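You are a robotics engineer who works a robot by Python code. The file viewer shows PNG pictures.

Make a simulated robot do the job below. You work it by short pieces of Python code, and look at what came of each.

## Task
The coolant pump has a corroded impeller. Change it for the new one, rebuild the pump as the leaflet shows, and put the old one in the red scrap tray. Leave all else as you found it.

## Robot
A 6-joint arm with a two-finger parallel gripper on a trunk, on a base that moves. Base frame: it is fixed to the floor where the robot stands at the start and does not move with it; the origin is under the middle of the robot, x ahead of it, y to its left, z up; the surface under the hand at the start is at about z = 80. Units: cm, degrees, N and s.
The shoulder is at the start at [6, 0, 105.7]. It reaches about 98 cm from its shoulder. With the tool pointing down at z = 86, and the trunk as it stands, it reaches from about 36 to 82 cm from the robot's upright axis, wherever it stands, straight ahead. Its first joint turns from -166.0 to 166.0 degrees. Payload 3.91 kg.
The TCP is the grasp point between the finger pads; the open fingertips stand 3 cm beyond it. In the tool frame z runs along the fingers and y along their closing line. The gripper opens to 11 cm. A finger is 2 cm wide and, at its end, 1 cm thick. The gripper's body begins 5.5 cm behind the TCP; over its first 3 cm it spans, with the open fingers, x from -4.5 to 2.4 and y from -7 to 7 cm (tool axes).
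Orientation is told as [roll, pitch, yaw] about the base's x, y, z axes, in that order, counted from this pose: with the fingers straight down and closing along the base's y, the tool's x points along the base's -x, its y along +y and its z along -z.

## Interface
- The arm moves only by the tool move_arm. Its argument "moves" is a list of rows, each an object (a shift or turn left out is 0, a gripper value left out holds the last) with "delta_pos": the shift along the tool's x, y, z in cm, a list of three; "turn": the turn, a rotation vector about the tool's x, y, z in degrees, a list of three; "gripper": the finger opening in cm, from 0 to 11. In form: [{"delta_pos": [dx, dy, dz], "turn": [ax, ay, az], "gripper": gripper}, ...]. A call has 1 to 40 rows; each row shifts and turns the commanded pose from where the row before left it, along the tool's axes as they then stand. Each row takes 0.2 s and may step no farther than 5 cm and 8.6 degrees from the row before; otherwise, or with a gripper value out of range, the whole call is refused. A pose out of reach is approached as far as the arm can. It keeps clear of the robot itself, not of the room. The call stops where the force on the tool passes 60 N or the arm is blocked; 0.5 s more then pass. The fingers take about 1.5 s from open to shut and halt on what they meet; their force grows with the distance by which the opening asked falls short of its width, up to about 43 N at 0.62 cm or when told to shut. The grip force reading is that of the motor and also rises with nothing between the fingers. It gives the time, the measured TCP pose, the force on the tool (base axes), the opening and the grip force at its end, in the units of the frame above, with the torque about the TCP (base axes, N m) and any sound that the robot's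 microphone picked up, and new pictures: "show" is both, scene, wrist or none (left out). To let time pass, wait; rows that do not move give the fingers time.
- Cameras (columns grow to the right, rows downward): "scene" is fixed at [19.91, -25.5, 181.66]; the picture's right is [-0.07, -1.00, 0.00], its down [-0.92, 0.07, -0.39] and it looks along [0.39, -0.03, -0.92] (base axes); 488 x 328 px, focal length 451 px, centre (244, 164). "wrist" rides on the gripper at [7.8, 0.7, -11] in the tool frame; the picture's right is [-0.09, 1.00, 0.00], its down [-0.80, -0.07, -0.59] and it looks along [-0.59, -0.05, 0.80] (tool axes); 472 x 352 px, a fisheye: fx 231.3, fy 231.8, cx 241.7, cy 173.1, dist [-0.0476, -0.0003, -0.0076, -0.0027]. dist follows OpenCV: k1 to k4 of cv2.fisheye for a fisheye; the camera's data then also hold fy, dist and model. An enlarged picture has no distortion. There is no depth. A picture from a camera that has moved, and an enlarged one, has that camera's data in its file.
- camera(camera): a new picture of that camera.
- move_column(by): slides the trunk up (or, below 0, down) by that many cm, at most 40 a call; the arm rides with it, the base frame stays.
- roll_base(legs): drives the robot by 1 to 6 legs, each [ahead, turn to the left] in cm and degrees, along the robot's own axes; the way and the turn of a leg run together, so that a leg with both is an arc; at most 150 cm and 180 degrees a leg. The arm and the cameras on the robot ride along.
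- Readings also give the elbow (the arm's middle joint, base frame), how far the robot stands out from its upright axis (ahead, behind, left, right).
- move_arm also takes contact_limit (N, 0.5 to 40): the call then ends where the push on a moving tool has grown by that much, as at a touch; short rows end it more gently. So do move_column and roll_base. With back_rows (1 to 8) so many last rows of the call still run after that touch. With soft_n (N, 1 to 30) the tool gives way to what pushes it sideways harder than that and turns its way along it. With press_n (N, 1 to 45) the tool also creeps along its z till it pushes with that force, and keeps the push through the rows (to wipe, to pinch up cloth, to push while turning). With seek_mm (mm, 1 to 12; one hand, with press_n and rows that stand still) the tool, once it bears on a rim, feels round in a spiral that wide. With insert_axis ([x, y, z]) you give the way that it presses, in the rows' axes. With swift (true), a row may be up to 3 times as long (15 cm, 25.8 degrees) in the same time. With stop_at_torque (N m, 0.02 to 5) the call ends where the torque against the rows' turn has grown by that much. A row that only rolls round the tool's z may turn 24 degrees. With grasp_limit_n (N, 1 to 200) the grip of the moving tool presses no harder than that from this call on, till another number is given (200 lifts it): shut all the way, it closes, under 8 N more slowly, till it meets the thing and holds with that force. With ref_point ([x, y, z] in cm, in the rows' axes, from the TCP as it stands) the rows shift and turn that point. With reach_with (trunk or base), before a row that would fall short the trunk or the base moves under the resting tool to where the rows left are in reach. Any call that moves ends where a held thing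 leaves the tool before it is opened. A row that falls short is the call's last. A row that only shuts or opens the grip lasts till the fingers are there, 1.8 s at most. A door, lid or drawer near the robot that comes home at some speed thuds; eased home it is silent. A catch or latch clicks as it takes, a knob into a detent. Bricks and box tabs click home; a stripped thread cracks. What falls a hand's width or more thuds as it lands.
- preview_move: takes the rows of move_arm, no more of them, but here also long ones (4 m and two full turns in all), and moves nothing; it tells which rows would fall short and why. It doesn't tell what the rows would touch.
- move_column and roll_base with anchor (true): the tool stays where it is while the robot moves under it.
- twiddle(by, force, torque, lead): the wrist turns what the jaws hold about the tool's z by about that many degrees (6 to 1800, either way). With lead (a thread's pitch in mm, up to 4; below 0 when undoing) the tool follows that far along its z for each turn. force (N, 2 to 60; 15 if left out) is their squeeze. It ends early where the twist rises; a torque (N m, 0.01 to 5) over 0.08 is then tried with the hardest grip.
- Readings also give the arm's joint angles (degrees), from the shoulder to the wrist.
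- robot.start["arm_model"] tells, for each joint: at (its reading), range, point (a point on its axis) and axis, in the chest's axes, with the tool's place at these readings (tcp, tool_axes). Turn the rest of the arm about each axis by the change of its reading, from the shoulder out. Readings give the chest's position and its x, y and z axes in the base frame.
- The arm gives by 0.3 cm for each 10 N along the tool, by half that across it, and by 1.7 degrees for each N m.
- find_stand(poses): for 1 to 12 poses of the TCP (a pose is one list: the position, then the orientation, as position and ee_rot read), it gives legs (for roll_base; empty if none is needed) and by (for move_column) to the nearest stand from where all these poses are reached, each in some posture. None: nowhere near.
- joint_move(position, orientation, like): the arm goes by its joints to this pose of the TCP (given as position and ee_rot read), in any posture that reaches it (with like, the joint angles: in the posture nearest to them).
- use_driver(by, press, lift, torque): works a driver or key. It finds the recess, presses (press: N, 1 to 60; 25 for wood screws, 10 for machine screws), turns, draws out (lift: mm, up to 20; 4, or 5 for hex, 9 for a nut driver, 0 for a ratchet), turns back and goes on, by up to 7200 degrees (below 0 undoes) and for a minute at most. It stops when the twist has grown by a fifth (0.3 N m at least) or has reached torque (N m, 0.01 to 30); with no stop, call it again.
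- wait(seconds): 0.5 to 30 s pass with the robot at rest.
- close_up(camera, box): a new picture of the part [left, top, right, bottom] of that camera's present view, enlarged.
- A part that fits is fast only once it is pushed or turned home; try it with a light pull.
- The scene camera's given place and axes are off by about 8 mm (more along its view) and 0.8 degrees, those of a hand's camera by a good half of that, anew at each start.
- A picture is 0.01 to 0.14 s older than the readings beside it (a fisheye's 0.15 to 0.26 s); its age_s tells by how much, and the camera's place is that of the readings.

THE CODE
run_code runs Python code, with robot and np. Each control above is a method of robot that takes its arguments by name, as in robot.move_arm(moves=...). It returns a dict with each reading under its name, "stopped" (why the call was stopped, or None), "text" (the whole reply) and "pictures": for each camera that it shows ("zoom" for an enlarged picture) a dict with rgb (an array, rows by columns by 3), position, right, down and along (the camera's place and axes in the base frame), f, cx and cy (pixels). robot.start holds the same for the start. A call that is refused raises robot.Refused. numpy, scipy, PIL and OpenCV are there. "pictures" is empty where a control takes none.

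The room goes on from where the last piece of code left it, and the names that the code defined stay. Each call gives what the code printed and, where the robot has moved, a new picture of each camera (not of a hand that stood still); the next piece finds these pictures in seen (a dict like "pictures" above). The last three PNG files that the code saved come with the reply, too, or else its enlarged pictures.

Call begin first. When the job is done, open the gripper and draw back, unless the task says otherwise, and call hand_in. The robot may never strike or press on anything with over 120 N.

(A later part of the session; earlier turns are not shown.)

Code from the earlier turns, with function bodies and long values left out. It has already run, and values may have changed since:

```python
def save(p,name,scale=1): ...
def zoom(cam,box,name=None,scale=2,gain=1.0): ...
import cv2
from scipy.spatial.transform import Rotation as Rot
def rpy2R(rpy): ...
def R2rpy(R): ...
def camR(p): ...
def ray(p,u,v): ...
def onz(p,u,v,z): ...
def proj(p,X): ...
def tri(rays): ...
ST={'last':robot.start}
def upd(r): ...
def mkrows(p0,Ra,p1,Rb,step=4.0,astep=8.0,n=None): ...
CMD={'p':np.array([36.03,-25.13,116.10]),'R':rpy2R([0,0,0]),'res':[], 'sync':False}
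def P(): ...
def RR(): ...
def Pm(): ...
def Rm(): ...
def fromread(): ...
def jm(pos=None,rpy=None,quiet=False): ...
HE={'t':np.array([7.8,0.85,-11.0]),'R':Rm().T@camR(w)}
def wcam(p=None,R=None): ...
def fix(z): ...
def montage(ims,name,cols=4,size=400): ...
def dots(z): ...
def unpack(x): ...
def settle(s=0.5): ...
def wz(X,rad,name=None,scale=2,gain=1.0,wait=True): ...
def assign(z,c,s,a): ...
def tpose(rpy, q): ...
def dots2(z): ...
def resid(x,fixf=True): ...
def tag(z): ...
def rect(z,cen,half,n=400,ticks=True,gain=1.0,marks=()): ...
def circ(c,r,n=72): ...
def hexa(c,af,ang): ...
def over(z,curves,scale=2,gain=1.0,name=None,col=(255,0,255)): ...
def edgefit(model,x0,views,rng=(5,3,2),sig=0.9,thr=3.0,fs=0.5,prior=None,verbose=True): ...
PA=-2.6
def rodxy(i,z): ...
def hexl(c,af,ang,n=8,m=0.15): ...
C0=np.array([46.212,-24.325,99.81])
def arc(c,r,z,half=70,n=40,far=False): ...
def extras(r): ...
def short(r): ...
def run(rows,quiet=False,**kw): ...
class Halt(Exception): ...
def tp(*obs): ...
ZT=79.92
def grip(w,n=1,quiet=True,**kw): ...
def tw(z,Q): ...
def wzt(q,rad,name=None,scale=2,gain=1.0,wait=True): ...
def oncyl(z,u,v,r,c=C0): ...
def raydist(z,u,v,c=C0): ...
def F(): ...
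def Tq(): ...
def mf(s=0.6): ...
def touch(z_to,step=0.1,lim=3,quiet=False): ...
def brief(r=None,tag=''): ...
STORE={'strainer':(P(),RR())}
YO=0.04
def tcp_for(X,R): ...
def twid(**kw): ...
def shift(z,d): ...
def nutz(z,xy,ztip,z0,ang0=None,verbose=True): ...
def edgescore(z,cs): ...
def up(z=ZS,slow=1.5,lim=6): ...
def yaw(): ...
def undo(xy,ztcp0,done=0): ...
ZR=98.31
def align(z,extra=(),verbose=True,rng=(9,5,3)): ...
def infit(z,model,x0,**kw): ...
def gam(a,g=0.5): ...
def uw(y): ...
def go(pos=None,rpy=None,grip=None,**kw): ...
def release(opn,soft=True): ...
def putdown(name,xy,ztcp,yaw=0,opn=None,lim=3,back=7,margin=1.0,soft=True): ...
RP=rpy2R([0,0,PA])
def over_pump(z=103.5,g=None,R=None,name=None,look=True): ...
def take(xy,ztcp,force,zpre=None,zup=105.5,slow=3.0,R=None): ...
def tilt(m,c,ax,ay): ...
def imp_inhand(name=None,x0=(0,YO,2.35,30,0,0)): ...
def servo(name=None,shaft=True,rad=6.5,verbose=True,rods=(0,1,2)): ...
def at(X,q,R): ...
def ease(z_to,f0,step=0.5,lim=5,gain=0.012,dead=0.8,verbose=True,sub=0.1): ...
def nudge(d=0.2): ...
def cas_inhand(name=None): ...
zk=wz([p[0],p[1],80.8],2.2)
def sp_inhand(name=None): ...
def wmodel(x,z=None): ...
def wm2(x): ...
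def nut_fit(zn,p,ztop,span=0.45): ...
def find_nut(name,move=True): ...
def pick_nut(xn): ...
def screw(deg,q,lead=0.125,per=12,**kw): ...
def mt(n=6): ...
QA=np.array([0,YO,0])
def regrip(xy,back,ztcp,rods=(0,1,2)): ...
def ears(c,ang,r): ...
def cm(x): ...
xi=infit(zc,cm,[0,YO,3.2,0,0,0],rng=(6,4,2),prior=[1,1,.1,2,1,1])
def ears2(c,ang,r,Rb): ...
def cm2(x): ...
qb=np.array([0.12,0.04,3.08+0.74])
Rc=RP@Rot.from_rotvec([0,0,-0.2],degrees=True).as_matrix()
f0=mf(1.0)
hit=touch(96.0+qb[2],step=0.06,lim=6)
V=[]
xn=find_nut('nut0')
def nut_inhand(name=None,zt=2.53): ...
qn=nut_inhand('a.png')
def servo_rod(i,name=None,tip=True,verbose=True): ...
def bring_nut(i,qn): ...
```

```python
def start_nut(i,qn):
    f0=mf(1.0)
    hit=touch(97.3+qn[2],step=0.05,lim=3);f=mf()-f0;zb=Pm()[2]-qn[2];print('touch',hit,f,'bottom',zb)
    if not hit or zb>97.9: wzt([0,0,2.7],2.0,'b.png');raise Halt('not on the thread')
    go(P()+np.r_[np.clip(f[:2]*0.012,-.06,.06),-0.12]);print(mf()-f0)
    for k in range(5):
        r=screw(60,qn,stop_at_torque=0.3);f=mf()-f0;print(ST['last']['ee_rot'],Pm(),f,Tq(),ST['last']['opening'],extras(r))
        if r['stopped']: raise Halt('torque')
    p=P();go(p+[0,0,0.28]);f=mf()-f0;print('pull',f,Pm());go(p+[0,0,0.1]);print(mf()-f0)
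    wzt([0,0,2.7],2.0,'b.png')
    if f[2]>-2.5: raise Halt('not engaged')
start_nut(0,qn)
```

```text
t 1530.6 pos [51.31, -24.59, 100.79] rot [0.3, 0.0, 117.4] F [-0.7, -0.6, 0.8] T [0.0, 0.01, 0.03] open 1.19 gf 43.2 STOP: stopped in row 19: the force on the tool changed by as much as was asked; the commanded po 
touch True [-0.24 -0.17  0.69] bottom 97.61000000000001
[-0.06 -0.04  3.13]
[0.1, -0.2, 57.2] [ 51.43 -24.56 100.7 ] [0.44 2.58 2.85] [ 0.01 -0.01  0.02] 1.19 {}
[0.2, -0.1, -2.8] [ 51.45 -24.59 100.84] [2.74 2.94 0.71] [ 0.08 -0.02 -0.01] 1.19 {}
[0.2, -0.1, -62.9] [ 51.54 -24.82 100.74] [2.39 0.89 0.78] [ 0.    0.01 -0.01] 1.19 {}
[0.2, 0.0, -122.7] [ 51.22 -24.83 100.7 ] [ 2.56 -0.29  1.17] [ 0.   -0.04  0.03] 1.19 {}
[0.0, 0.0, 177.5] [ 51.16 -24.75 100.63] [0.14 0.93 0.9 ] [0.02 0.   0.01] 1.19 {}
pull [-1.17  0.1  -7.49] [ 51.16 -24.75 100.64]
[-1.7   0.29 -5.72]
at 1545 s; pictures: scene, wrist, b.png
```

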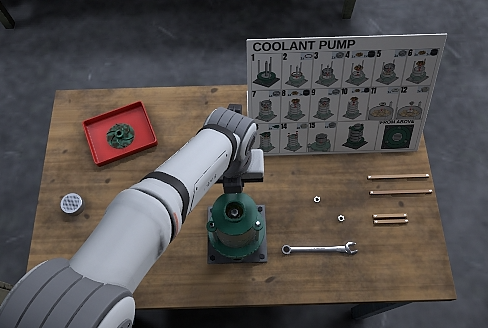

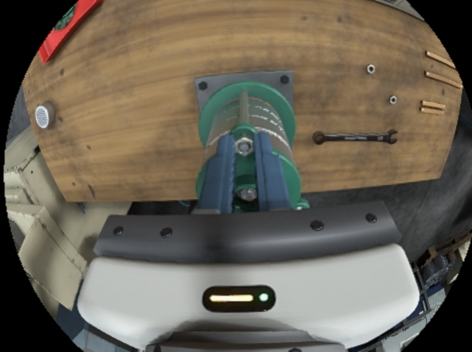

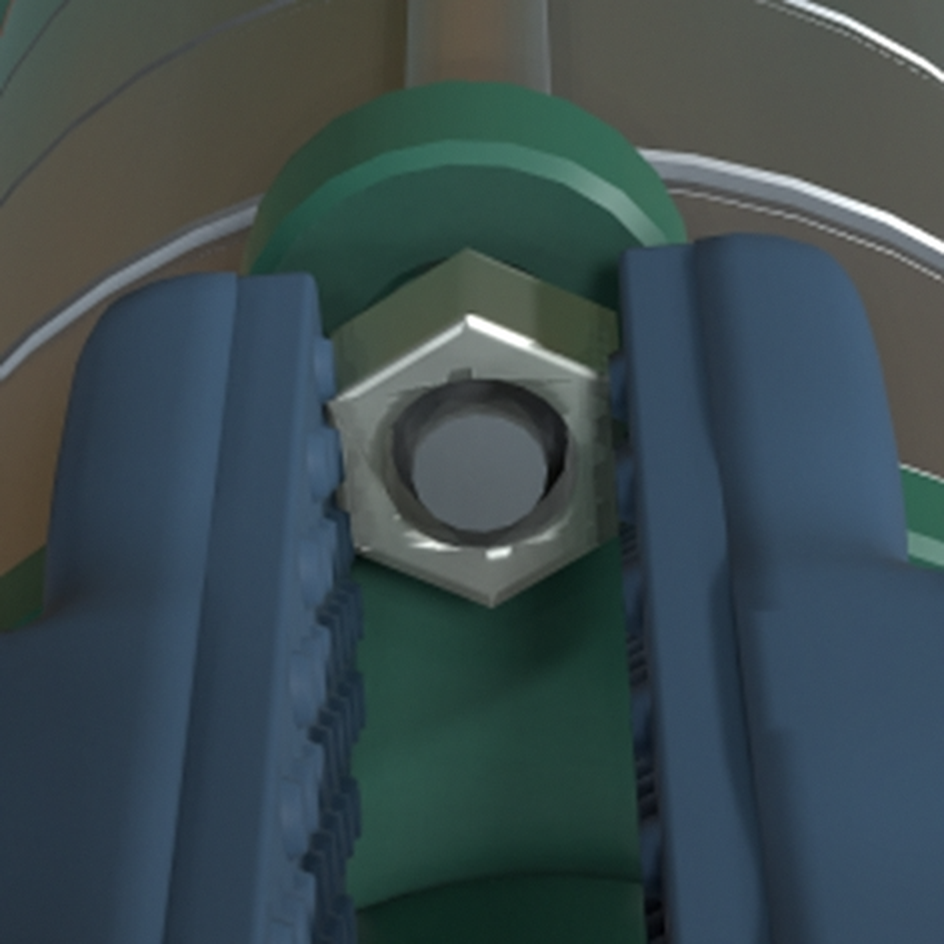

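```python
def regrip_rod(i,back,ztcp):
    grip(2.3)
    y0=uw(R2rpy(Rm())[2]);R=rpy2R([0,0,y0+back])
    screw(-back,QA,lead=0,per=20)
    jm(tcp_for(rodxy(i,ztcp),R),R,quiet=True)
    servo_rod(i,verbose=False)
    go(tcp_for(rodxy(i,ztcp),R),R)
    grip(0,grasp_limit_n=200)
NUT={}
def run_down(i,done=300):
    for it in range(3):
        regrip_rod(i,300,100.88-done/360*0.125)
        f=mf();r=screw(300,QA,stop_at_torque=0.3,per=10);done+=300
        print(it,done,ST['last']['ee_rot'],Pm(),f,mt(2),ST['last']['opening'],extras(r))
        if r['stopped']: raise Halt('torque')
    NUT[i]=(done,uw(R2rpy(Rm())[2]))
    grip(2.4);up(z=104.5,slow=1.5)
    go(rpy=[0,0,0])
run_down(0)
xn=find_nut('nut2');qn=pick_nut(xn);print(qn)
bring_nut(2,qn)
start_nut(2,qn)
```

```text
0 600 [0.1, -0.1, 177.4] [ 51.25 -24.55 100.65] [-1.02 -0.21  0.03] (array([-0.395, -2.805,  0.11 ]), array([0.005, 0.   , 0.01 ])) 1.19 {}
1 900 [0.0, -0.2, 177.4] [ 51.32 -24.65 100.43] [-0.19  0.24 -0.12] (array([-2.965, -2.84 , -0.05 ]), array([-0.025,  0.055,  0.005])) 1.22 {}
2 1200 [0.2, 0.1, 177.5] [ 51.34 -24.59 100.53] [-0.52  0.14  0.44] (array([-0.745,  0.205, -0.015]), array([ 0.02, -0.02,  0.01])) 1.18 {}
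fit [ 47.958 -48.969  30.032] n 39 med 0.43
 t 1610.2 pos [47.9, -49.1, 83.01] rot [0.0, 0.0, 0.0] F [0.0, -0.2, 1.1] T [-0.03, 0.02, 0.0] open 2.38 gf 0.0 STOP: stopped in row 23: the force on the tool changed by as much as was asked; the commanded po 
gripped t 1612.2 pos [48.03, -49.04, 83.11] rot [0.1, 0.0, 0.0] F [0.3, -0.1, -0.5] T [0.0, -0.01, 0.01] open 1.22 gf 42.8  {'mean force': [-0.13, 0.24, 0.31]}
fit [-0.061] n 19 med 0.32
[-0.061  0.04   3.18 ]
servo 2 [0.059 0.04  0.042] meas-true [-0.063  0.042 -0.072]
servo 2 [0.021 0.02  0.027] meas-true [-0.155 -0.088 -0.067]
 t 1629.1 pos [43.35, -28.87, 100.85] rot [0.0, 0.0, 117.1] F [0.4, -0.2, 0.5] T [0.0, 0.05, -0.02] open 1.22 gf 43.1 STOP: stopped in row 20: the force on the tool changed by as much as was asked; the commanded po 
touch True [-0.23  0.08  0.52] bottom 97.66999999999999
[-0.22  0.18  3.3 ]
[0.1, 0.0, 57.7] [ 43.33 -28.87 100.83] [-0.49  0.12  2.75] [0.   0.02 0.  ] 1.22 {}
[0.1, -0.1, -2.6] [ 43.32 -28.86 100.8 ] [1.79 0.22 2.61] [-0.01 -0.13  0.  ] 1.22 {}
[0.2, -0.2, -62.9] [ 43.39 -28.85 100.83] [2.81 0.11 0.79] [ 0.03 -0.03 -0.01] 1.22 {}
[0.3, -0.1, -122.6] [ 43.41 -28.84 100.81] [ 2.36 -2.64  0.75] [-0.06 -0.02  0.05] 1.22 {}
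[0.1, -0.1, 177.5] [ 43.43 -28.86 100.79] [-0.24  0.23  0.28] [ 0.01 -0.01 -0.03] 1.22 {}
pull [-1.   -0.14 -8.06] [ 43.44 -28.86 100.79]
[-1.12  0.52 -3.14]
at 1644 s; pictures: scene, wrist, a.png, c.png, b.png
```

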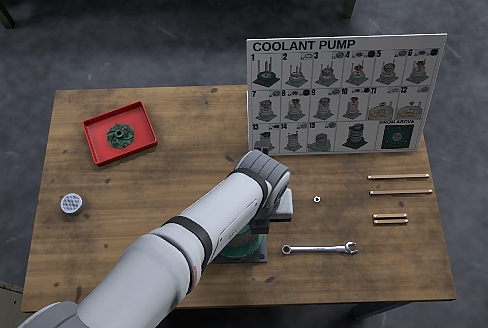

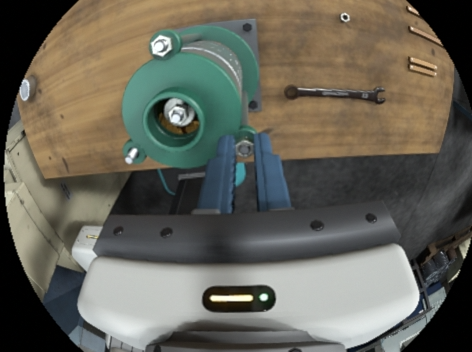

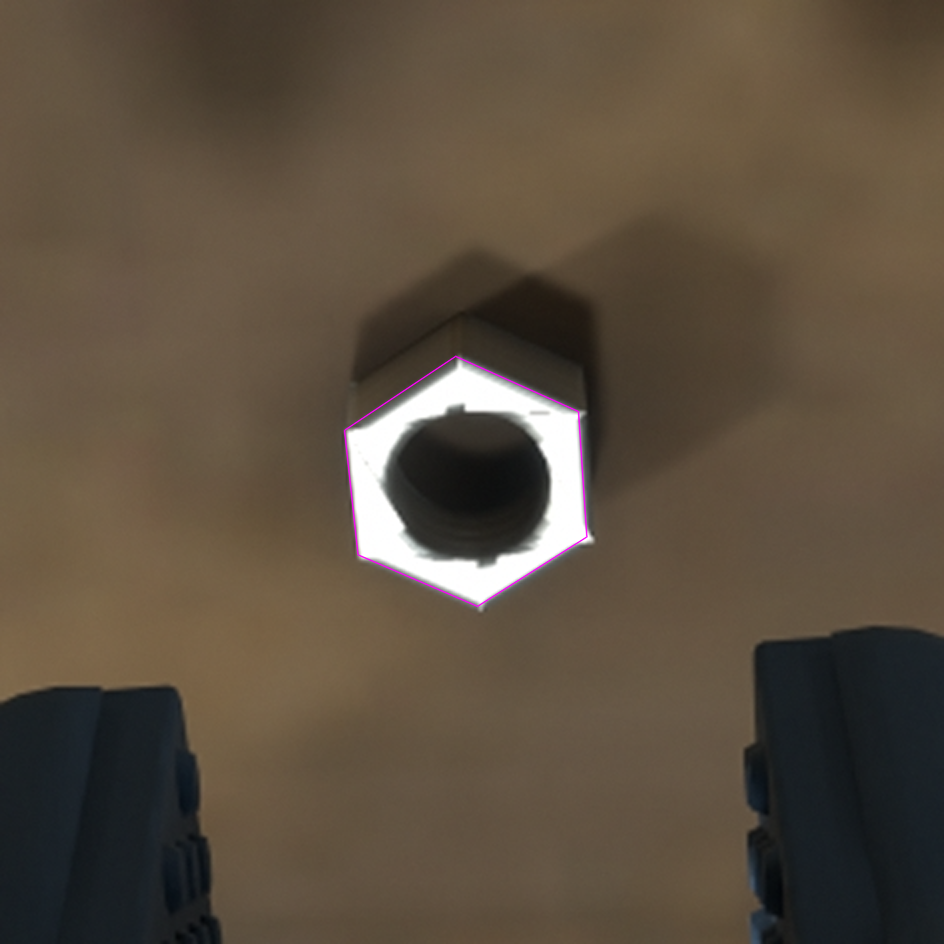

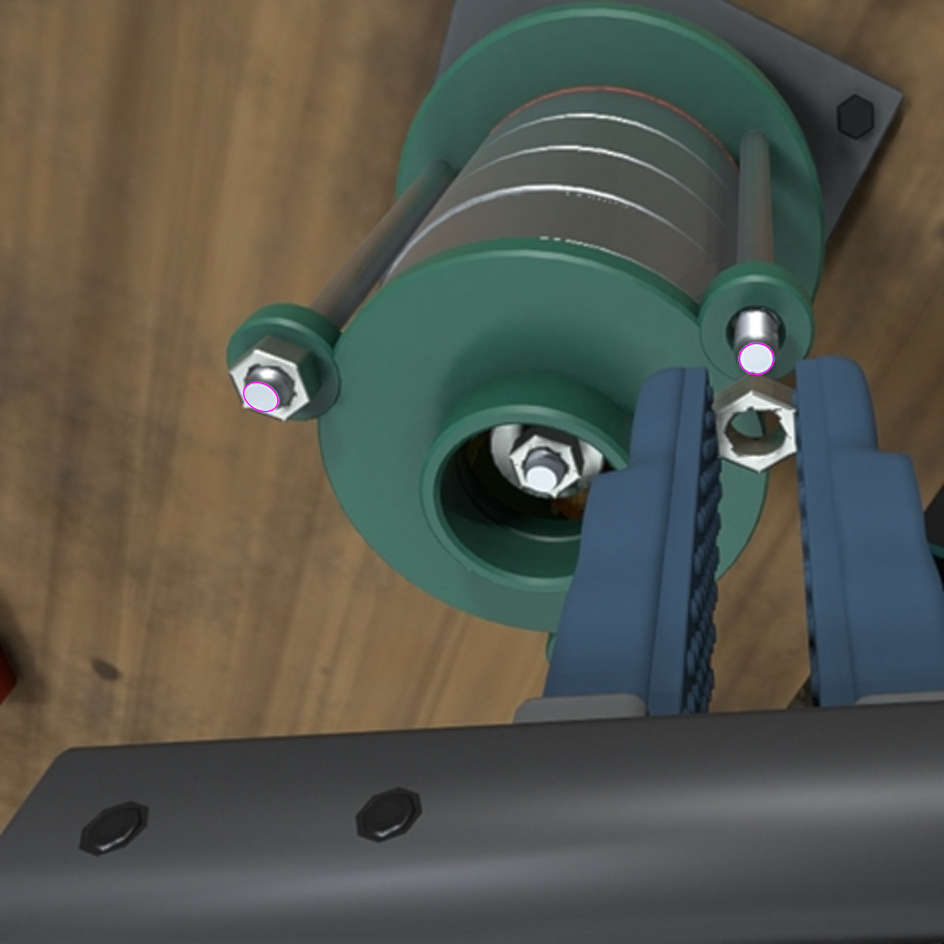

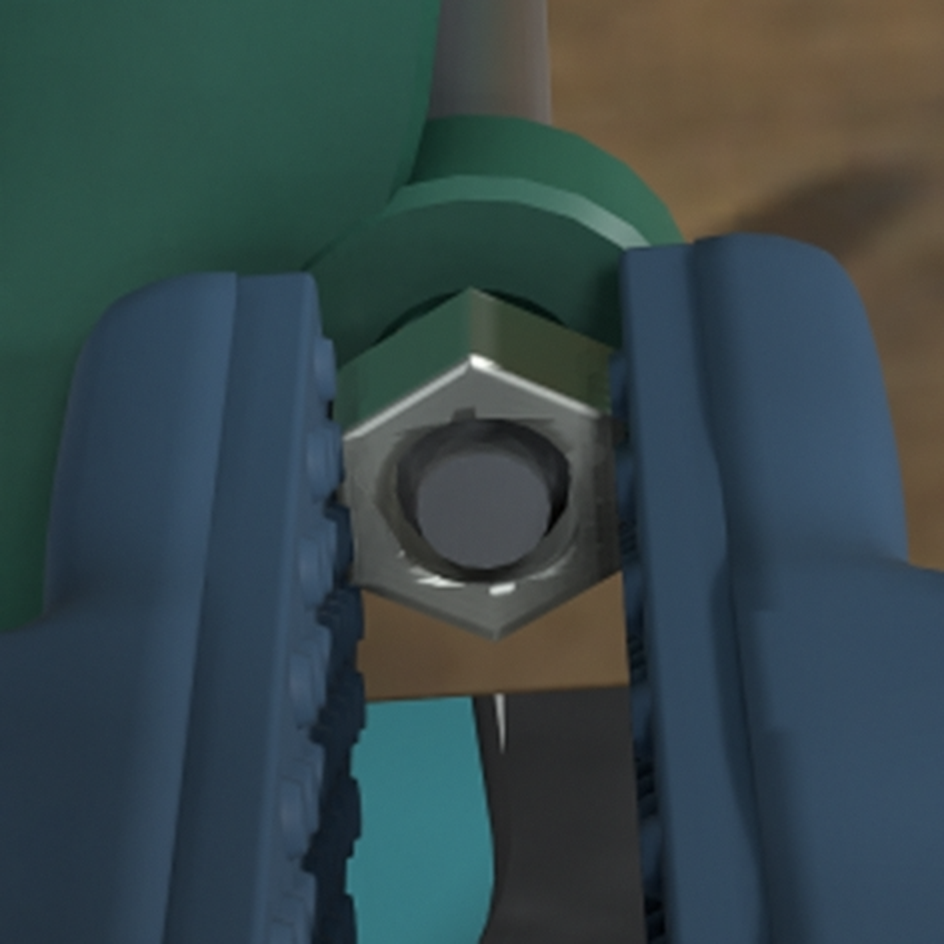

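```python
run_down(2)
xn=find_nut('nut1');qn=pick_nut(xn);print(qn)
bring_nut(1,qn)
start_nut(1,qn)
run_down(1)
wz([C0[0],C0[1],97.5],8,'a.png');
```

```text
0 600 [0.1, 0.3, 177.6] [ 43.31 -28.74 100.55] [0.74 0.46 0.19] (array([2.755, 0.065, 0.   ]), array([ 0.02, -0.09,  0.01])) 1.19 {}
1 900 [-0.2, 0.4, 177.1] [ 43.43 -28.86 100.59] [0.38 0.42 0.01] (array([ 2.28 , -0.125,  0.   ]), array([ 0.05 , -0.065, -0.005])) 1.17 {}
2 1200 [0.1, 0.0, 177.1] [ 43.31 -28.84 100.49] [ 0.07 -0.18 -0.09] (array([-0.565, -3.105, -0.355]), array([-0.01, -0.03,  0.02])) 1.21 {}
fit [ 53.043 -43.99   29.833] n 41 med 0.68
 t 1706.6 pos [53.07, -44.0, 82.97] rot [0.0, 0.0, 0.1] F [0.2, 0.1, 0.7] T [-0.02, 0.0, 0.03] open 2.41 gf 0.1 STOP: stopped in row 23: the force on the tool changed by as much as was asked; the commanded po 
gripped t 1708.9 pos [53.13, -44.02, 83.11] rot [0.0, 0.0, 0.1] F [-0.5, 0.0, 0.1] T [0.02, -0.03, -0.01] open 1.18 gf 43.0  {'mean force': [0.0, 0.44, 0.2]}
fit [0.] n 33 med 2.25
[0.   0.04 3.18]
servo 3 [0.123 0.054 0.002] meas-true [-0.137 -0.154 -0.042]
servo 3 [-0.075  0.074  0.075] meas-true [-0.27  -0.024 -0.125]
 t 1726.1 pos [43.79, -19.74, 100.85] rot [-0.1, 0.0, 117.4] F [0.0, 0.2, 1.0] T [-0.01, -0.01, -0.02] open 1.18 gf 42.7 STOP: stopped in row 20: the force on the tool changed by as much as was asked; the commanded po 
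touch True [-0.06 -0.19  0.77] bottom 97.66999999999999
[-0.4  -0.42  3.68]
[0.2, -0.2, 57.5] [ 43.82 -19.75 100.82] [0.19 2.5  3.39] [0.04 0.02 0.  ] 1.18 {}
[0.2, -0.2, -2.6] [ 43.83 -19.78 100.8 ] [-0.17  2.37  3.61] [0.02 0.04 0.02] 1.18 {}
[0.4, 0.0, -62.6] [ 43.8  -19.76 100.66] [ 2.69 -0.45  1.23] [-0.02  0.01  0.  ] 1.18 {}
[0.2, 0.1, -122.7] [ 43.76 -19.75 100.64] [ 2.76 -0.1   1.19] [ 0.   -0.01  0.02] 1.18 {}
[0.2, 0.1, 177.6] [ 43.75 -19.71 100.62] [-0.44 -0.22  0.5 ] [-0.02  0.    0.01] 1.18 {}
pull [-0.69 -0.34 -8.15] [ 43.76 -19.71 100.62]
[-1.29  0.36 -2.8 ]
0 600 [0.2, 0.0, 177.4] [ 43.74 -19.71 100.69] [-0.83 -0.87 -0.33] (array([ 2.06 , -2.715,  0.16 ]), array([-0.03 , -0.015,  0.01 ])) 1.17 {}
1 900 [0.3, 0.1, 177.7] [ 43.59 -19.76 100.42] [-0.35 -0.26  0.25] (array([-0.42 , -3.325, -0.28 ]), array([-0.07 ,  0.005,  0.005])) 1.16 {}
2 1200 [-0.1, -0.3, 178.1] [ 43.9  -19.83 100.65] [-1.23 -1.2   0.25] (array([-1.08 ,  0.185,  0.21 ]), array([-0.01 ,  0.035, -0.015])) 1.2 {}
at 1794 s; pictures: scene, wrist, c.png, b.png, a.png
```

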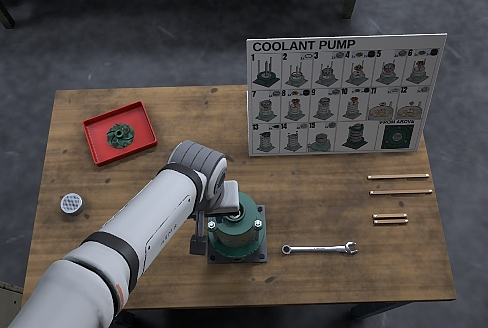

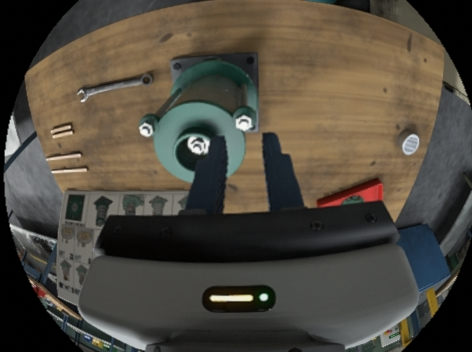

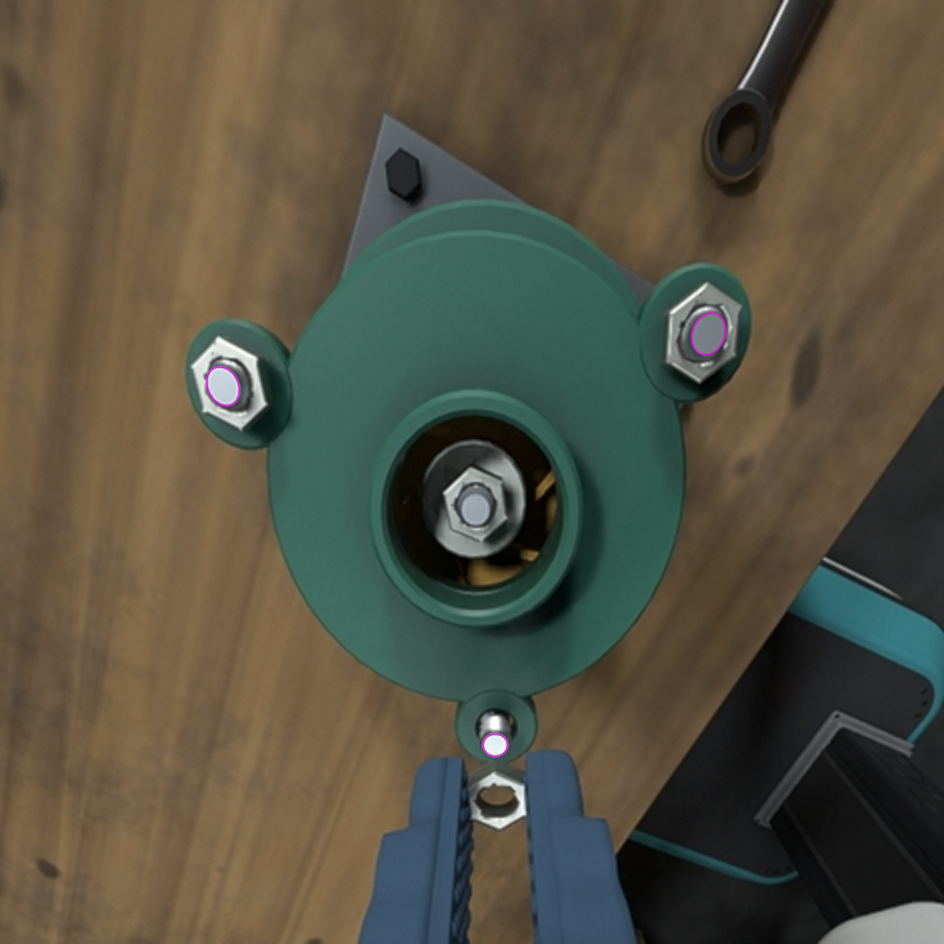

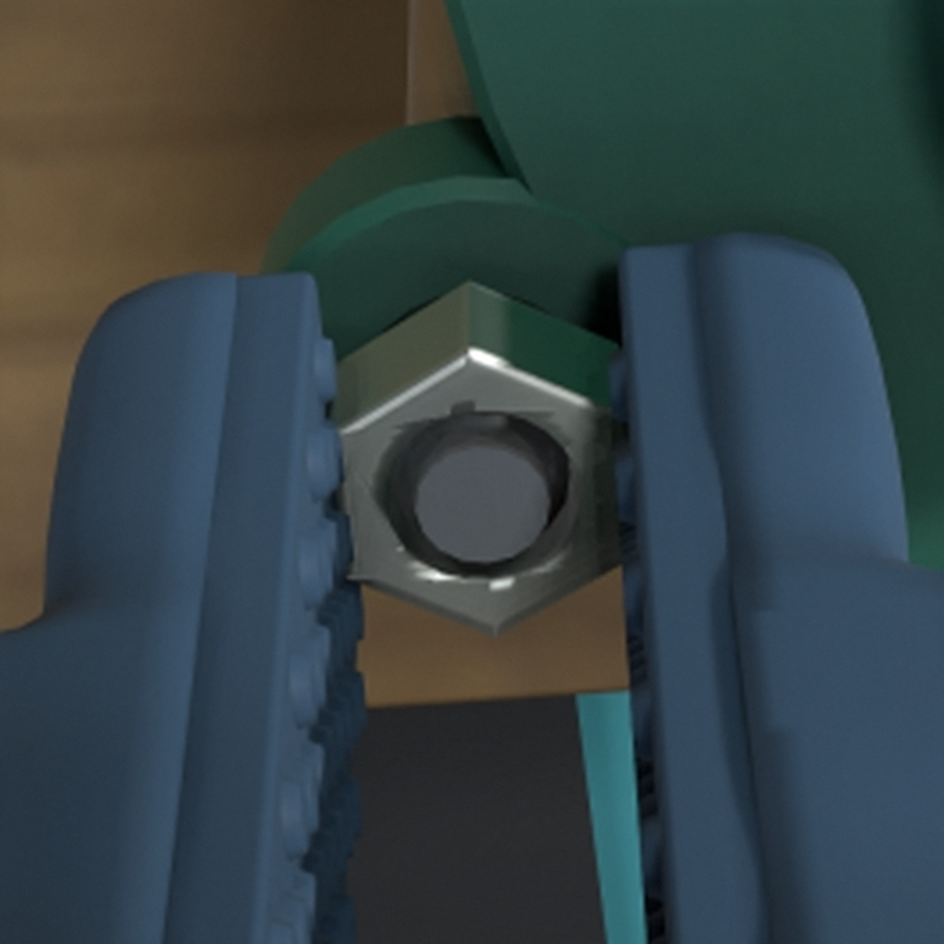

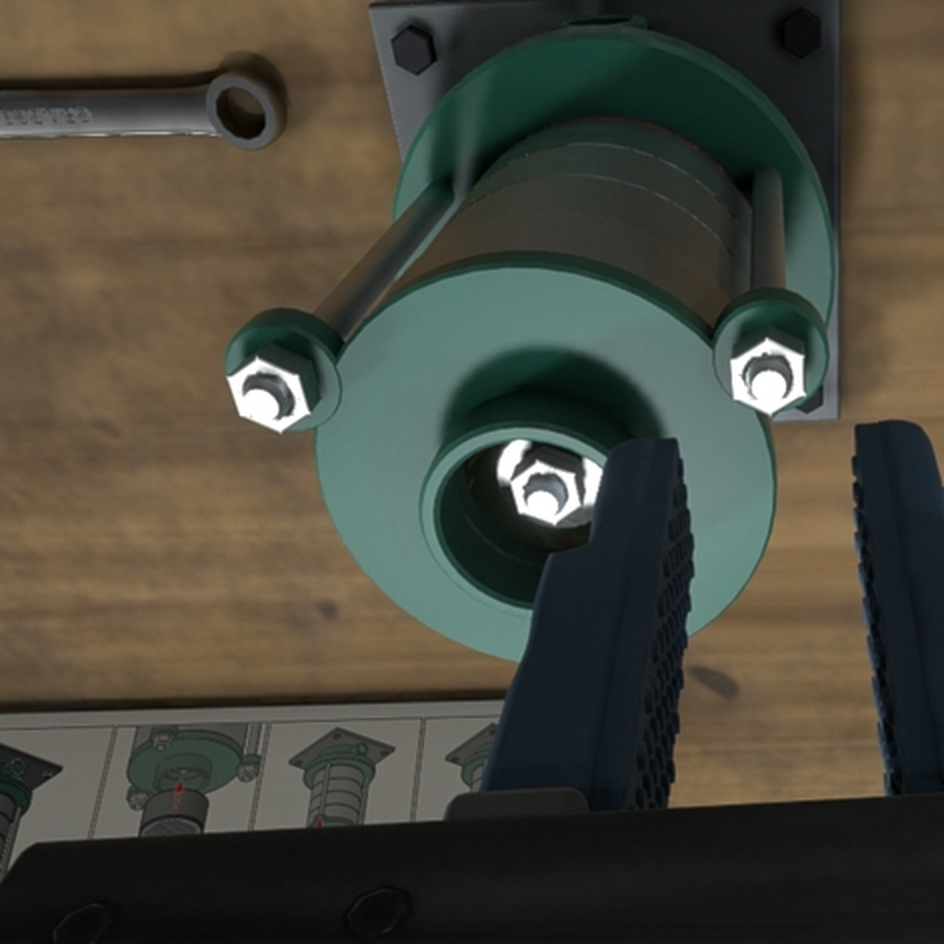

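```python
def tighten(i,target=0.11):
    done,y=NUT[i];R=rpy2R([0,0,y+300])
    go(tcp_for(rodxy(i,104),RR()),grip=2.3);go(tcp_for(rodxy(i,104),R),R);jm(quiet=True)
    servo_rod(i,verbose=False)
    go(tcp_for(rodxy(i,101.8),R),R)
    assert not touch(100.88-done/360*0.125,step=0.2,lim=4)
    servo_rod(i,verbose=False);go(tcp_for(rodxy(i,100.88-done/360*0.125),R),R)
    grip(0,grasp_limit_n=200)
    r=screw(120,QA,stop_at_torque=0.3,per=6);done+=120;print(done,mt(3),extras(r))
    assert not r['stopped']
    for k in range(13):
        r=screw(15,QA,lead=0.06,per=3);done+=15
        f,t=mt(5);print(done,ST['last']['ee_rot'],f,t,ST['last']['opening'],extras(r))
        if t[2]>target or 'heard' in r or r['stopped']: break
    NUT[i]=(done,uw(R2rpy(Rm())[2]))
    wzt([0,0,2.7],2.0,'b.png')
    screw(-0.7,QA,lead=0,per=0.7)
    grip(2.5);up(z=104.5,slow=1.5)
tighten(0)
```

```text
1320 (array([-0.157,  3.31 ,  0.603]), array([ 0.01 , -0.023,  0.007])) {}
1335 [0.1, 0.1, -17.6] [-0.072  3.302  0.076] [ 0.076 -0.034 -0.01 ] 1.18 {}
1350 [0.0, 0.3, -32.6] [-0.36   3.2   -0.072] [ 0.118 -0.014 -0.008] 1.18 {}
1365 [0.3, 0.2, -47.4] [-0.388  3.252  0.056] [ 0.122 -0.048 -0.01 ] 1.18 {}
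1380 [0.0, 0.1, -62.6] [-0.15   3.494  0.002] [0.09  0.006 0.002] 1.18 {}
1395 [0.5, 0.1, -77.7] [1.972 3.294 0.148] [ 0.114 -0.04   0.012] 1.18 {}
1410 [0.2, 0.3, -92.6] [ 1.912  3.442 -0.034] [ 0.05  -0.014  0.016] 1.18 {}
1425 [0.0, 0.2, -107.4] [ 1.964  3.27  -0.052] [ 0.09  -0.054  0.016] 1.18 {}
1440 [0.1, 0.2, -122.6] [ 2.296  2.944 -0.004] [ 0.066 -0.072  0.038] 1.18 {}
1455 [0.1, 0.1, -137.3] [ 2.736  0.05  -0.17 ] [ 0.008 -0.066  0.034] 1.18 {}
1470 [0.1, 0.3, -152.6] [ 2.432  0.142 -0.116] [-0.014 -0.072  0.052] 1.18 {}
1485 [0.0, -0.1, -167.5] [ 2.694 -0.094 -0.102] [-0.02  -0.084  0.052] 1.19 {}
1500 [0.2, 0.3, 177.8] [ 2.694  0.048 -0.058] [-0.004 -0.1    0.074] 1.18 {}
1515 [0.1, 0.1, 162.7] [ 2.358  0.264 -2.978] [ 0.03  -0.07   0.074] 1.19 {}
at 1867 s; pictures: scene, wrist, b.png
```

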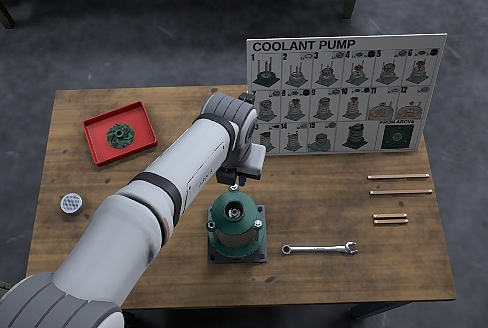

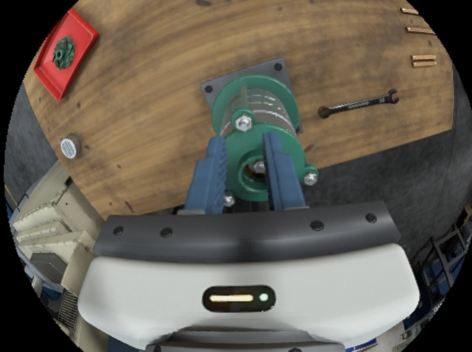

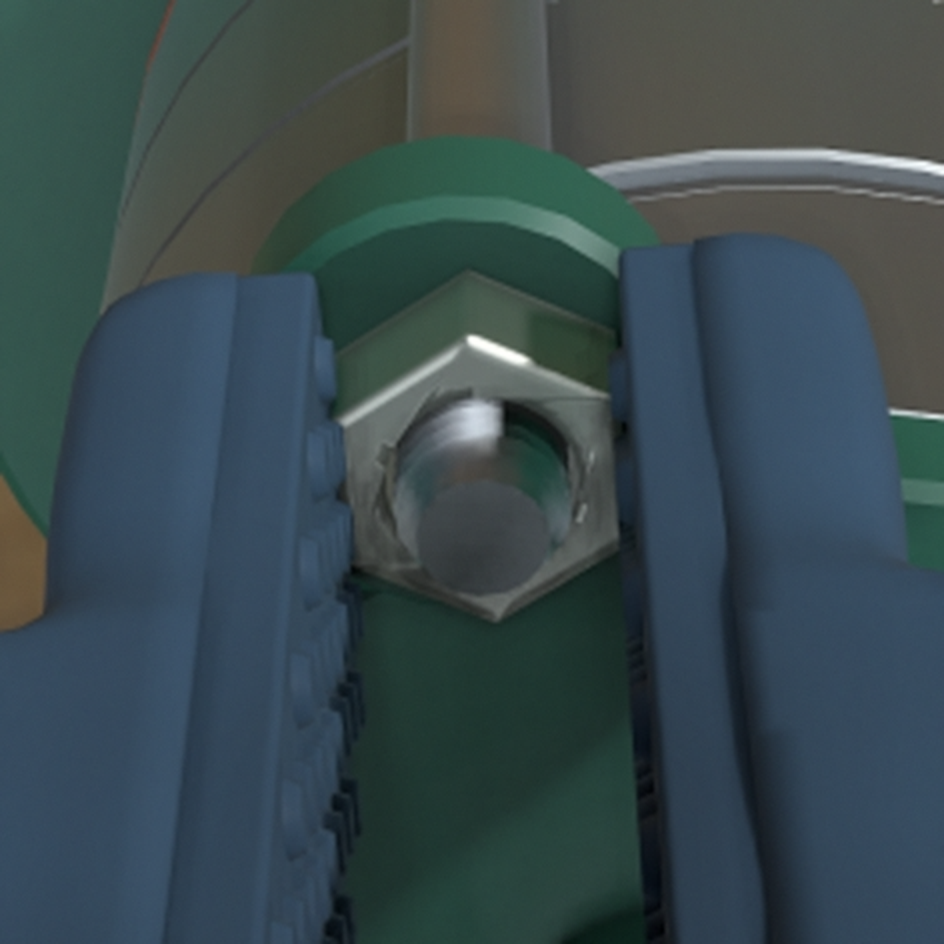

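```python
def tighten(i,target=0.11,quick=120,back=300,step=15,nmax=12):
    done,y=NUT[i];R=rpy2R([0,0,y+back])
    go(tcp_for(rodxy(i,104),RR()),grip=2.3);go(tcp_for(rodxy(i,104),R),R);jm(quiet=True)
    zt=max(100.33,100.86-done/360*0.125)
    servo_rod(i,verbose=False)
    go(tcp_for(rodxy(i,101.8),R),R)
    assert not touch(zt,step=0.2,lim=4)
    servo_rod(i,verbose=False);go(tcp_for(rodxy(i,zt),R),R)
    grip(0,grasp_limit_n=200)
    if quick:
        r=screw(quick,QA,stop_at_torque=0.3,per=6);done+=quick;print(done,mt(3),extras(r))
        assert not r['stopped']
    for k in range(nmax):
        r=screw(step,QA,lead=0.06,per=3);done+=step
        f,t=mt(6);print(done,ST['last']['ee_rot'],f,t,ST['last']['opening'],extras(r))
        if t[2]>target or 'heard' in r or r['stopped']: break
    NUT[i]=(done,uw(R2rpy(Rm())[2]))
    z=wzt([0,0,2.7],2.0)
    screw(-0.7,QA,lead=0,per=0.7)
    grip(2.5);up(z=104.5,slow=1.5)
    return z
za=tighten(2,0.075,quick=150,nmax=10);zb_=tighten(1,0.075,quick=150,nmax=10)
montage([za['rgb'],zb_['rgb']],'a.png',2,600);print(NUT)
```

```text
1350 (array([ 2.773,  0.117, -0.013]), array([-0.017, -0.043,  0.01 ])) {}
1365 [0.3, 0.1, -48.0] [3.257 2.425 0.083] [ 0.043 -0.078  0.01 ] 1.2 {}
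1380 [0.4, 0.0, -63.0] [ 3.072  2.74  -0.088] [ 0.078 -0.058  0.042] 1.2 {}
1395 [0.1, -0.1, -77.9] [ 2.858  0.188 -0.153] [ 0.023 -0.088  0.043] 1.2 {}
1410 [0.3, 0.0, -92.6] [ 3.003  0.037 -0.042] [-0.018 -0.098  0.032] 1.2 {}
1425 [0.5, 0.0, -107.7] [ 2.758  0.093 -0.073] [-0.03  -0.1    0.043] 1.2 {}
1440 [0.3, 0.0, -122.9] [ 2.882  0.008 -0.097] [-0.042 -0.105  0.04 ] 1.2 {}
1455 [0.4, 0.1, -137.5] [ 2.86  -0.035  0.1  ] [-0.007 -0.067  0.072] 1.2 {}
1470 [0.0, 0.0, -152.7] [ 3.088 -0.143 -0.052] [-0.055 -0.088  0.098] 1.2 {}
1350 (array([-0.487,  2.977, -0.073]), array([ 0.157, -0.017, -0.003])) {}
1365 [0.2, 0.3, -47.0] [-0.397  3.265  0.013] [ 0.087 -0.003  0.012] 1.21 {}
1380 [-0.1, 0.2, -61.6] [-0.827  0.288 -0.018] [ 0.04   0.032 -0.005] 1.21 {}
1395 [0.2, 0.1, -77.0] [ 2.117  2.648 -0.037] [ 0.065 -0.03   0.008] 1.21 {}
1410 [0.1, 0.2, -92.0] [ 2.543  3.058 -0.06 ] [ 0.065 -0.105  0.002] 1.21 {}
1425 [0.2, 0.1, -106.8] [2.93  0.217 0.   ] [-0.025 -0.077  0.028] 1.21 {}
1440 [0.0, 0.2, -121.9] [ 2.845 -0.168 -0.052] [-0.012 -0.102  0.032] 1.2 {}
1455 [0.2, 0.0, -136.7] [ 2.792 -0.213  0.118] [-0.02  -0.107  0.065] 1.21 {}
1470 [0.2, 0.2, -151.7] [ 2.942 -0.425  0.14 ] [-0.023 -0.095  0.048] 1.21 {}
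1485 [0.2, 0.2, -166.7] [-0.878  0.31  -3.45 ] [-0.018  0.048  0.075] 1.21 {}
1500 [0.0, -0.1, 178.3] [-1.45   0.457  0.017] [0.003 0.033 0.148] 1.21 {}
{0: (1515, np.float64(-197.3)), 2: (1470, np.float64(-152.69999999999996)), 1: (1500, np.float64(-181.7))}
at 2000 s; pictures: scene, wrist, a.png
```

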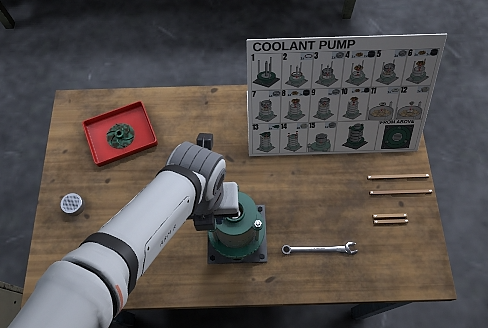

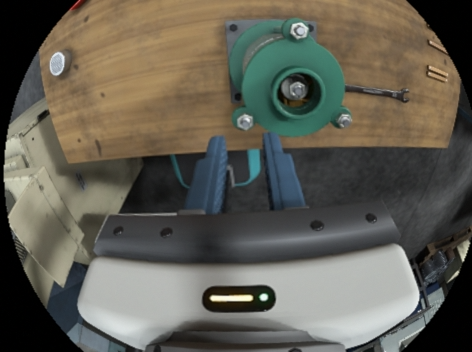

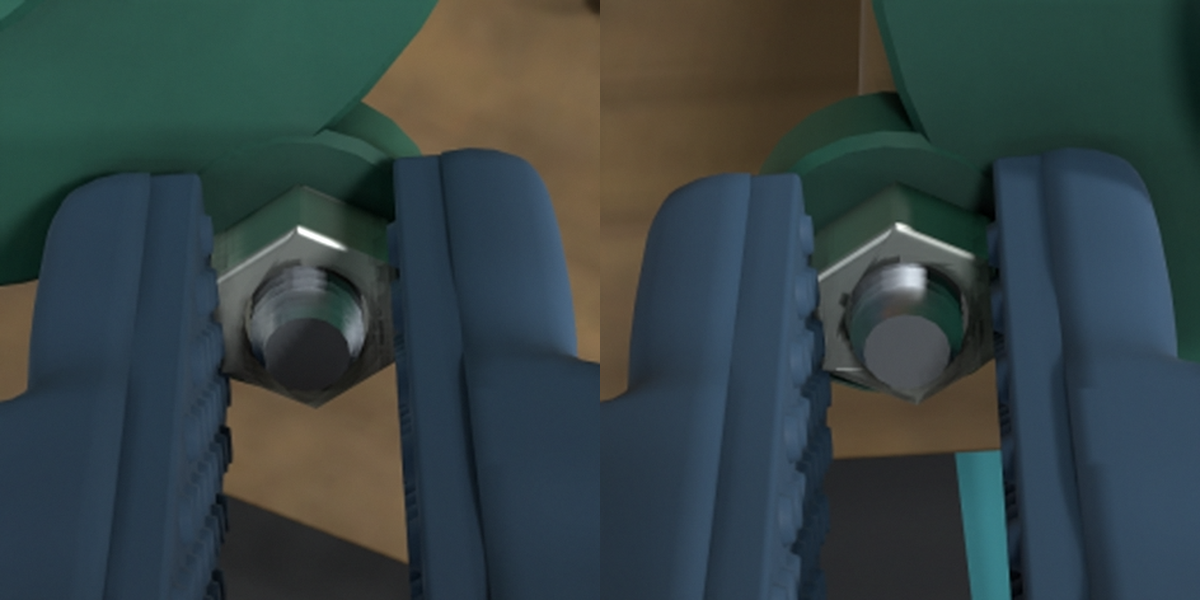

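```python
za=tighten(0,0.105,quick=0,back=180,step=6,nmax=8)
zb_=tighten(2,0.105,quick=0,back=180,step=6,nmax=6)
print(NUT)
V=[]
for yw in (PA,-90,-170,PA+60):
    V.append(over_pump(105.5,9,R=rpy2R([0,0,yw])))
for i in range(3):
    a0=(NUT[i][1]+30+2)%60
    x=edgefit(lambda x,z:hexl(x[:3],x[3],x[4]),np.r_[rodxy(i,97.8),1.26,a0],V,rng=(4,3,2))
    edgefit(lambda x,z:[arc([x[0],x[1],x[2]],1.079,z,100,20,far=True)],rodxy(i,97.13),V,rng=(4,3,2))
xk=edgefit(lambda x,z:[circ(x[:3],x[3])],np.r_[C0[:2],98.53,1.88],V,rng=(5,3,2))
xcv=edgefit(lambda x,z:[arc(x[:3],x[3],z,110,far=True)],np.r_[C0[:2],97.08,4.534],V,rng=(5,3,2))
montage([z['rgb'] for z in V],'a.png',2,800)
```

```text
1521 [-0.1, 0.1, -23.0] [-0.647 -2.913  0.455] [-0.077 -0.025  0.193] 1.23 {}
1476 [-0.1, -0.1, 21.4] [-0.562 -2.978  0.345] [-0.108 -0.01   0.142] 1.2 {}
{0: (1521, np.float64(-23.000000000000004)), 2: (1476, np.float64(21.4)), 1: (1500, np.float64(-181.7))}
servo [-0.038  0.025  0.025] meas-true [ 0.058 -0.24  -0.065] rot [ 0.032 -0.049 -2.302]
servo [-0.039  0.104  0.003] meas-true [ 0.077 -0.329 -0.063] rot [  0.346  -0.136 -90.036]
servo [0.105 0.169 0.088] meas-true [-0.061 -0.184  0.002] rot [   0.136   -0.151 -169.994]
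servo [ 0.024  0.038 -0.013] meas-true [-0.08  -0.051  0.003] rot [ 0.172 -0.036 57.353]
fit [ 51.414 -24.576  97.779   1.26    8.813] n 192 med 0.27
fit [ 51.425 -24.475  97.114] n 69 med 0.35
fit [ 43.828 -19.715  97.779   1.263  29.19 ] n 192 med 0.33
fit [ 43.821 -19.599  97.127] n 63 med 0.22
fit [ 43.425 -28.723  97.777   1.264  52.37 ] n 187 med 0.45
fit [ 43.407 -28.618  97.131] n 68 med 0.43
fit [ 46.257 -24.273  98.552   1.849] n 252 med 0.51
fit [ 46.215 -24.227  97.066   4.544] n 143 med 0.25
at 2056 s; pictures: scene, wrist, a.png
```

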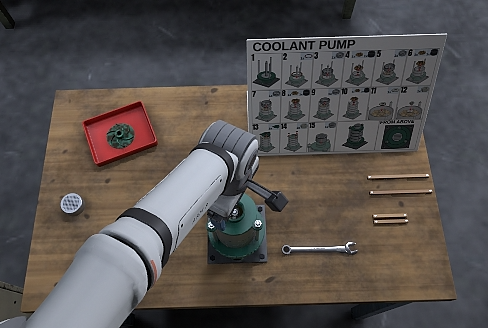

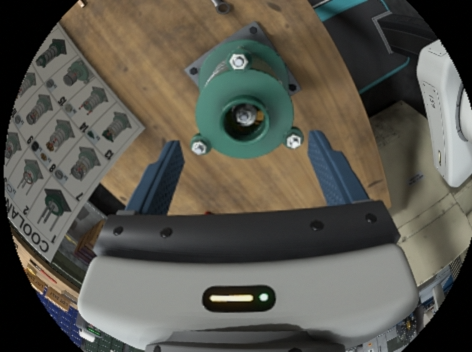

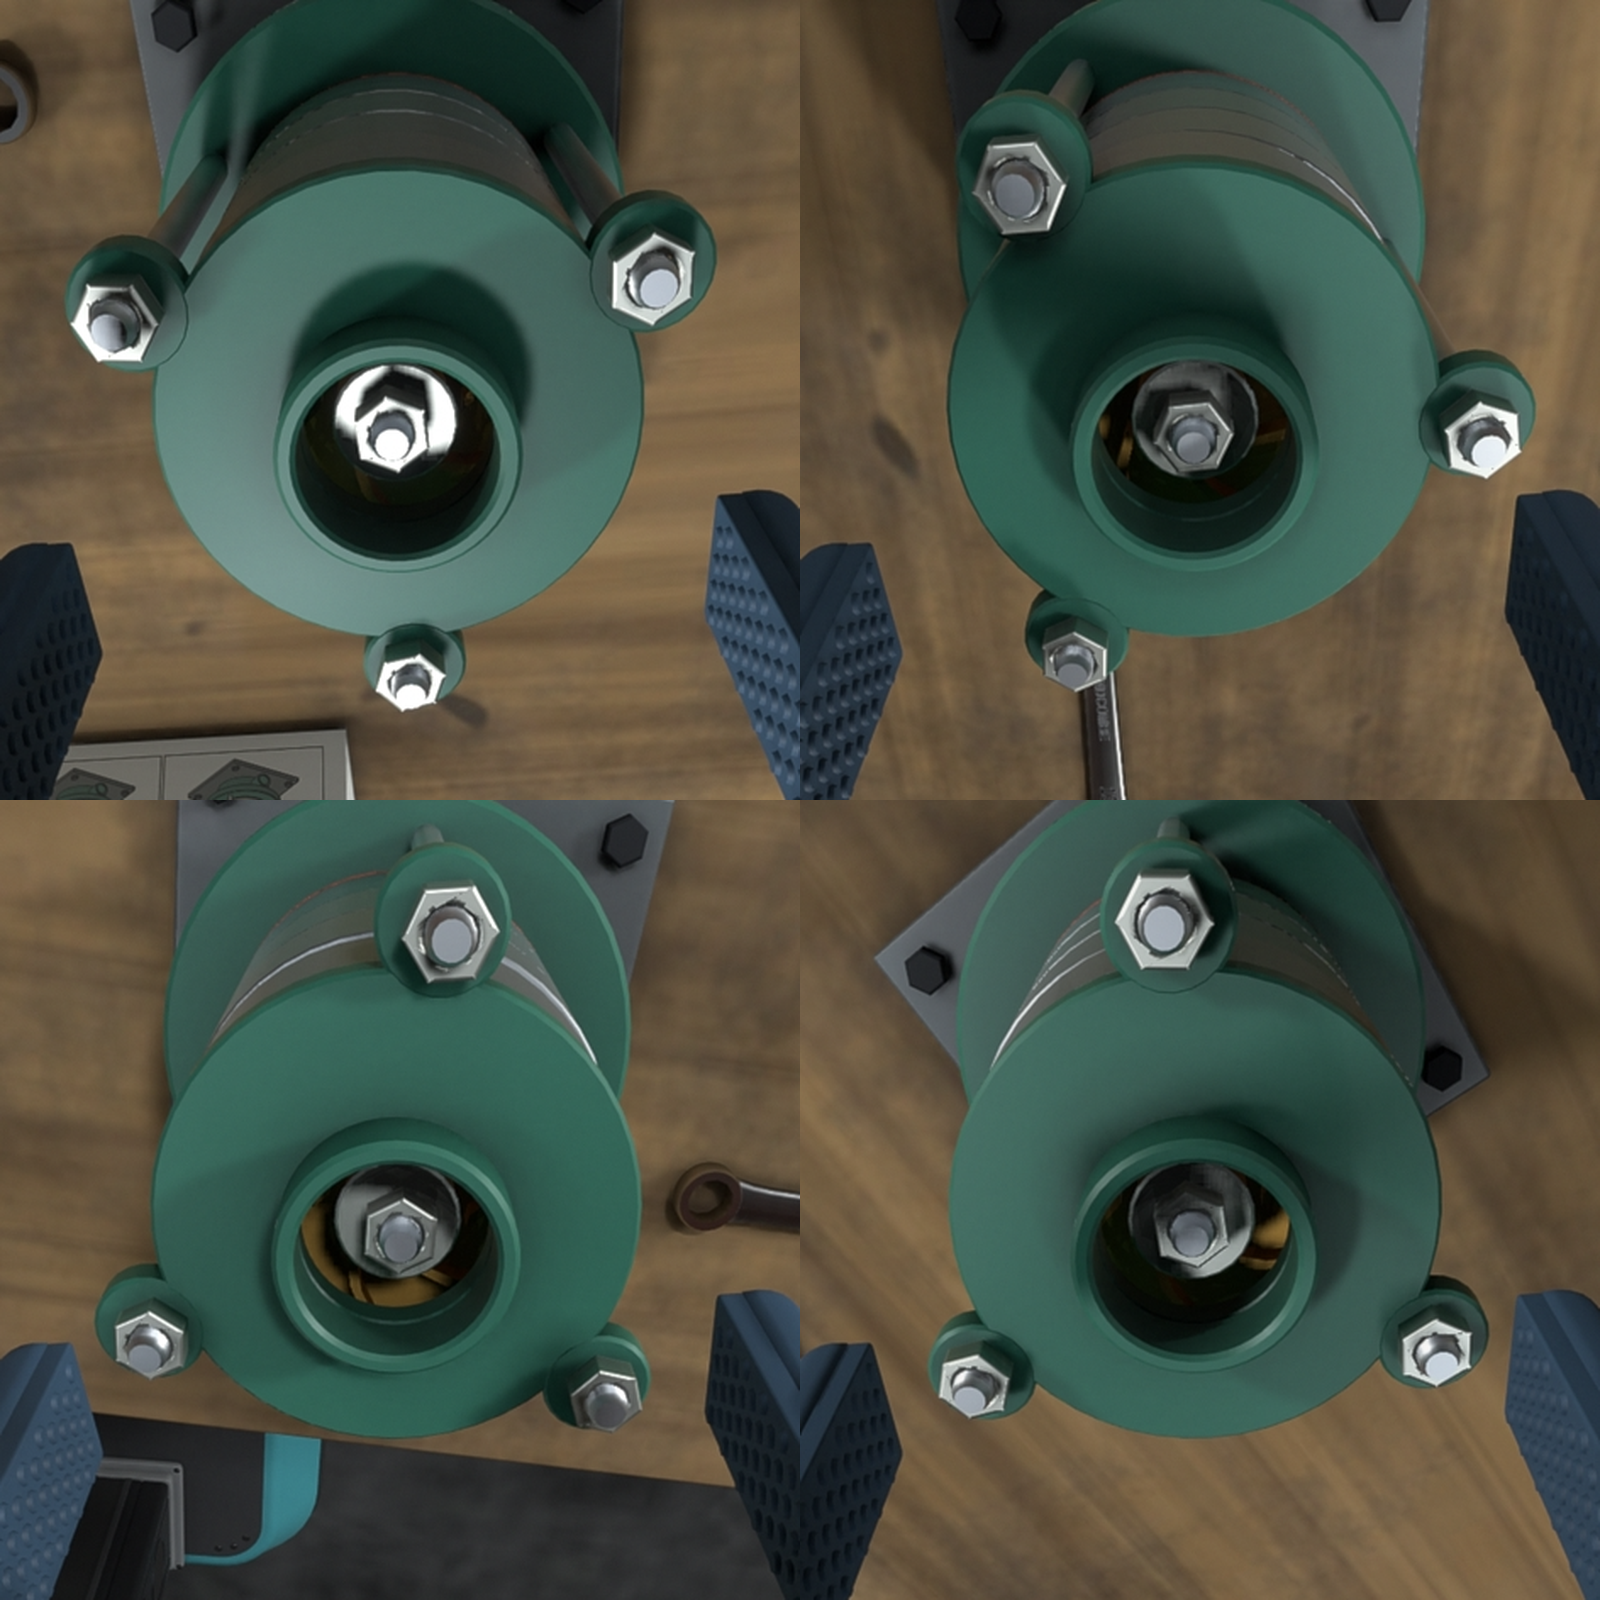

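```python
NECK=np.array([46.22,-24.235])
p,R,o=STORE['strainer']
go([C0[0],C0[1],106],[0,0,0],grip=6.2);go([p[0],p[1],106]);go([p[0],p[1],90]);jm(quiet=True)
zk=wz([p[0],p[1],82.6],3.3)
xk=edgefit(lambda x,z:[circ([x[0],x[1],ZT+2.65],2.407)],p[:2],[zk],rng=(10,6,3,2));CMD['p']=zk['tp'].copy()
take(xk,83.75,25,zpre=87,slow=1.0,zup=106)
zk=wzt([0,0,2],3.2)
xi=infit(zk,lambda x:[tilt(circ(x[:3],2.407),np.array(x[:3]),x[3],x[4])],[0,YO,1.17,0,0],rng=(10,6,3,2),prior=[1,1,0.05,0.5,0.5])
over(zk,[tw(zk,circ(xi[:3],2.407))],name='a.png')
qb=np.array([xi[0],xi[1],xi[2]+2.65]);R0_=rpy2R([0,0,0])
go(at([*NECK,102],qb,R0_),R0_);go(at([*NECK,99.6],qb,R0_));jm()
z=servo('b.png',shaft=False,rods=(1,2),rad=7)
go(at([*NECK,99.0],qb,R0_))
```

```text
Traceback (most recent call last):
  File "code88", line 3, in <module>
    p,R,o=STORE['strainer']
    ^^^^^
ValueError: not enough values to unpack (expected 3, got 2)
at 2056 s; pictures: none, as the robot has not moved
```

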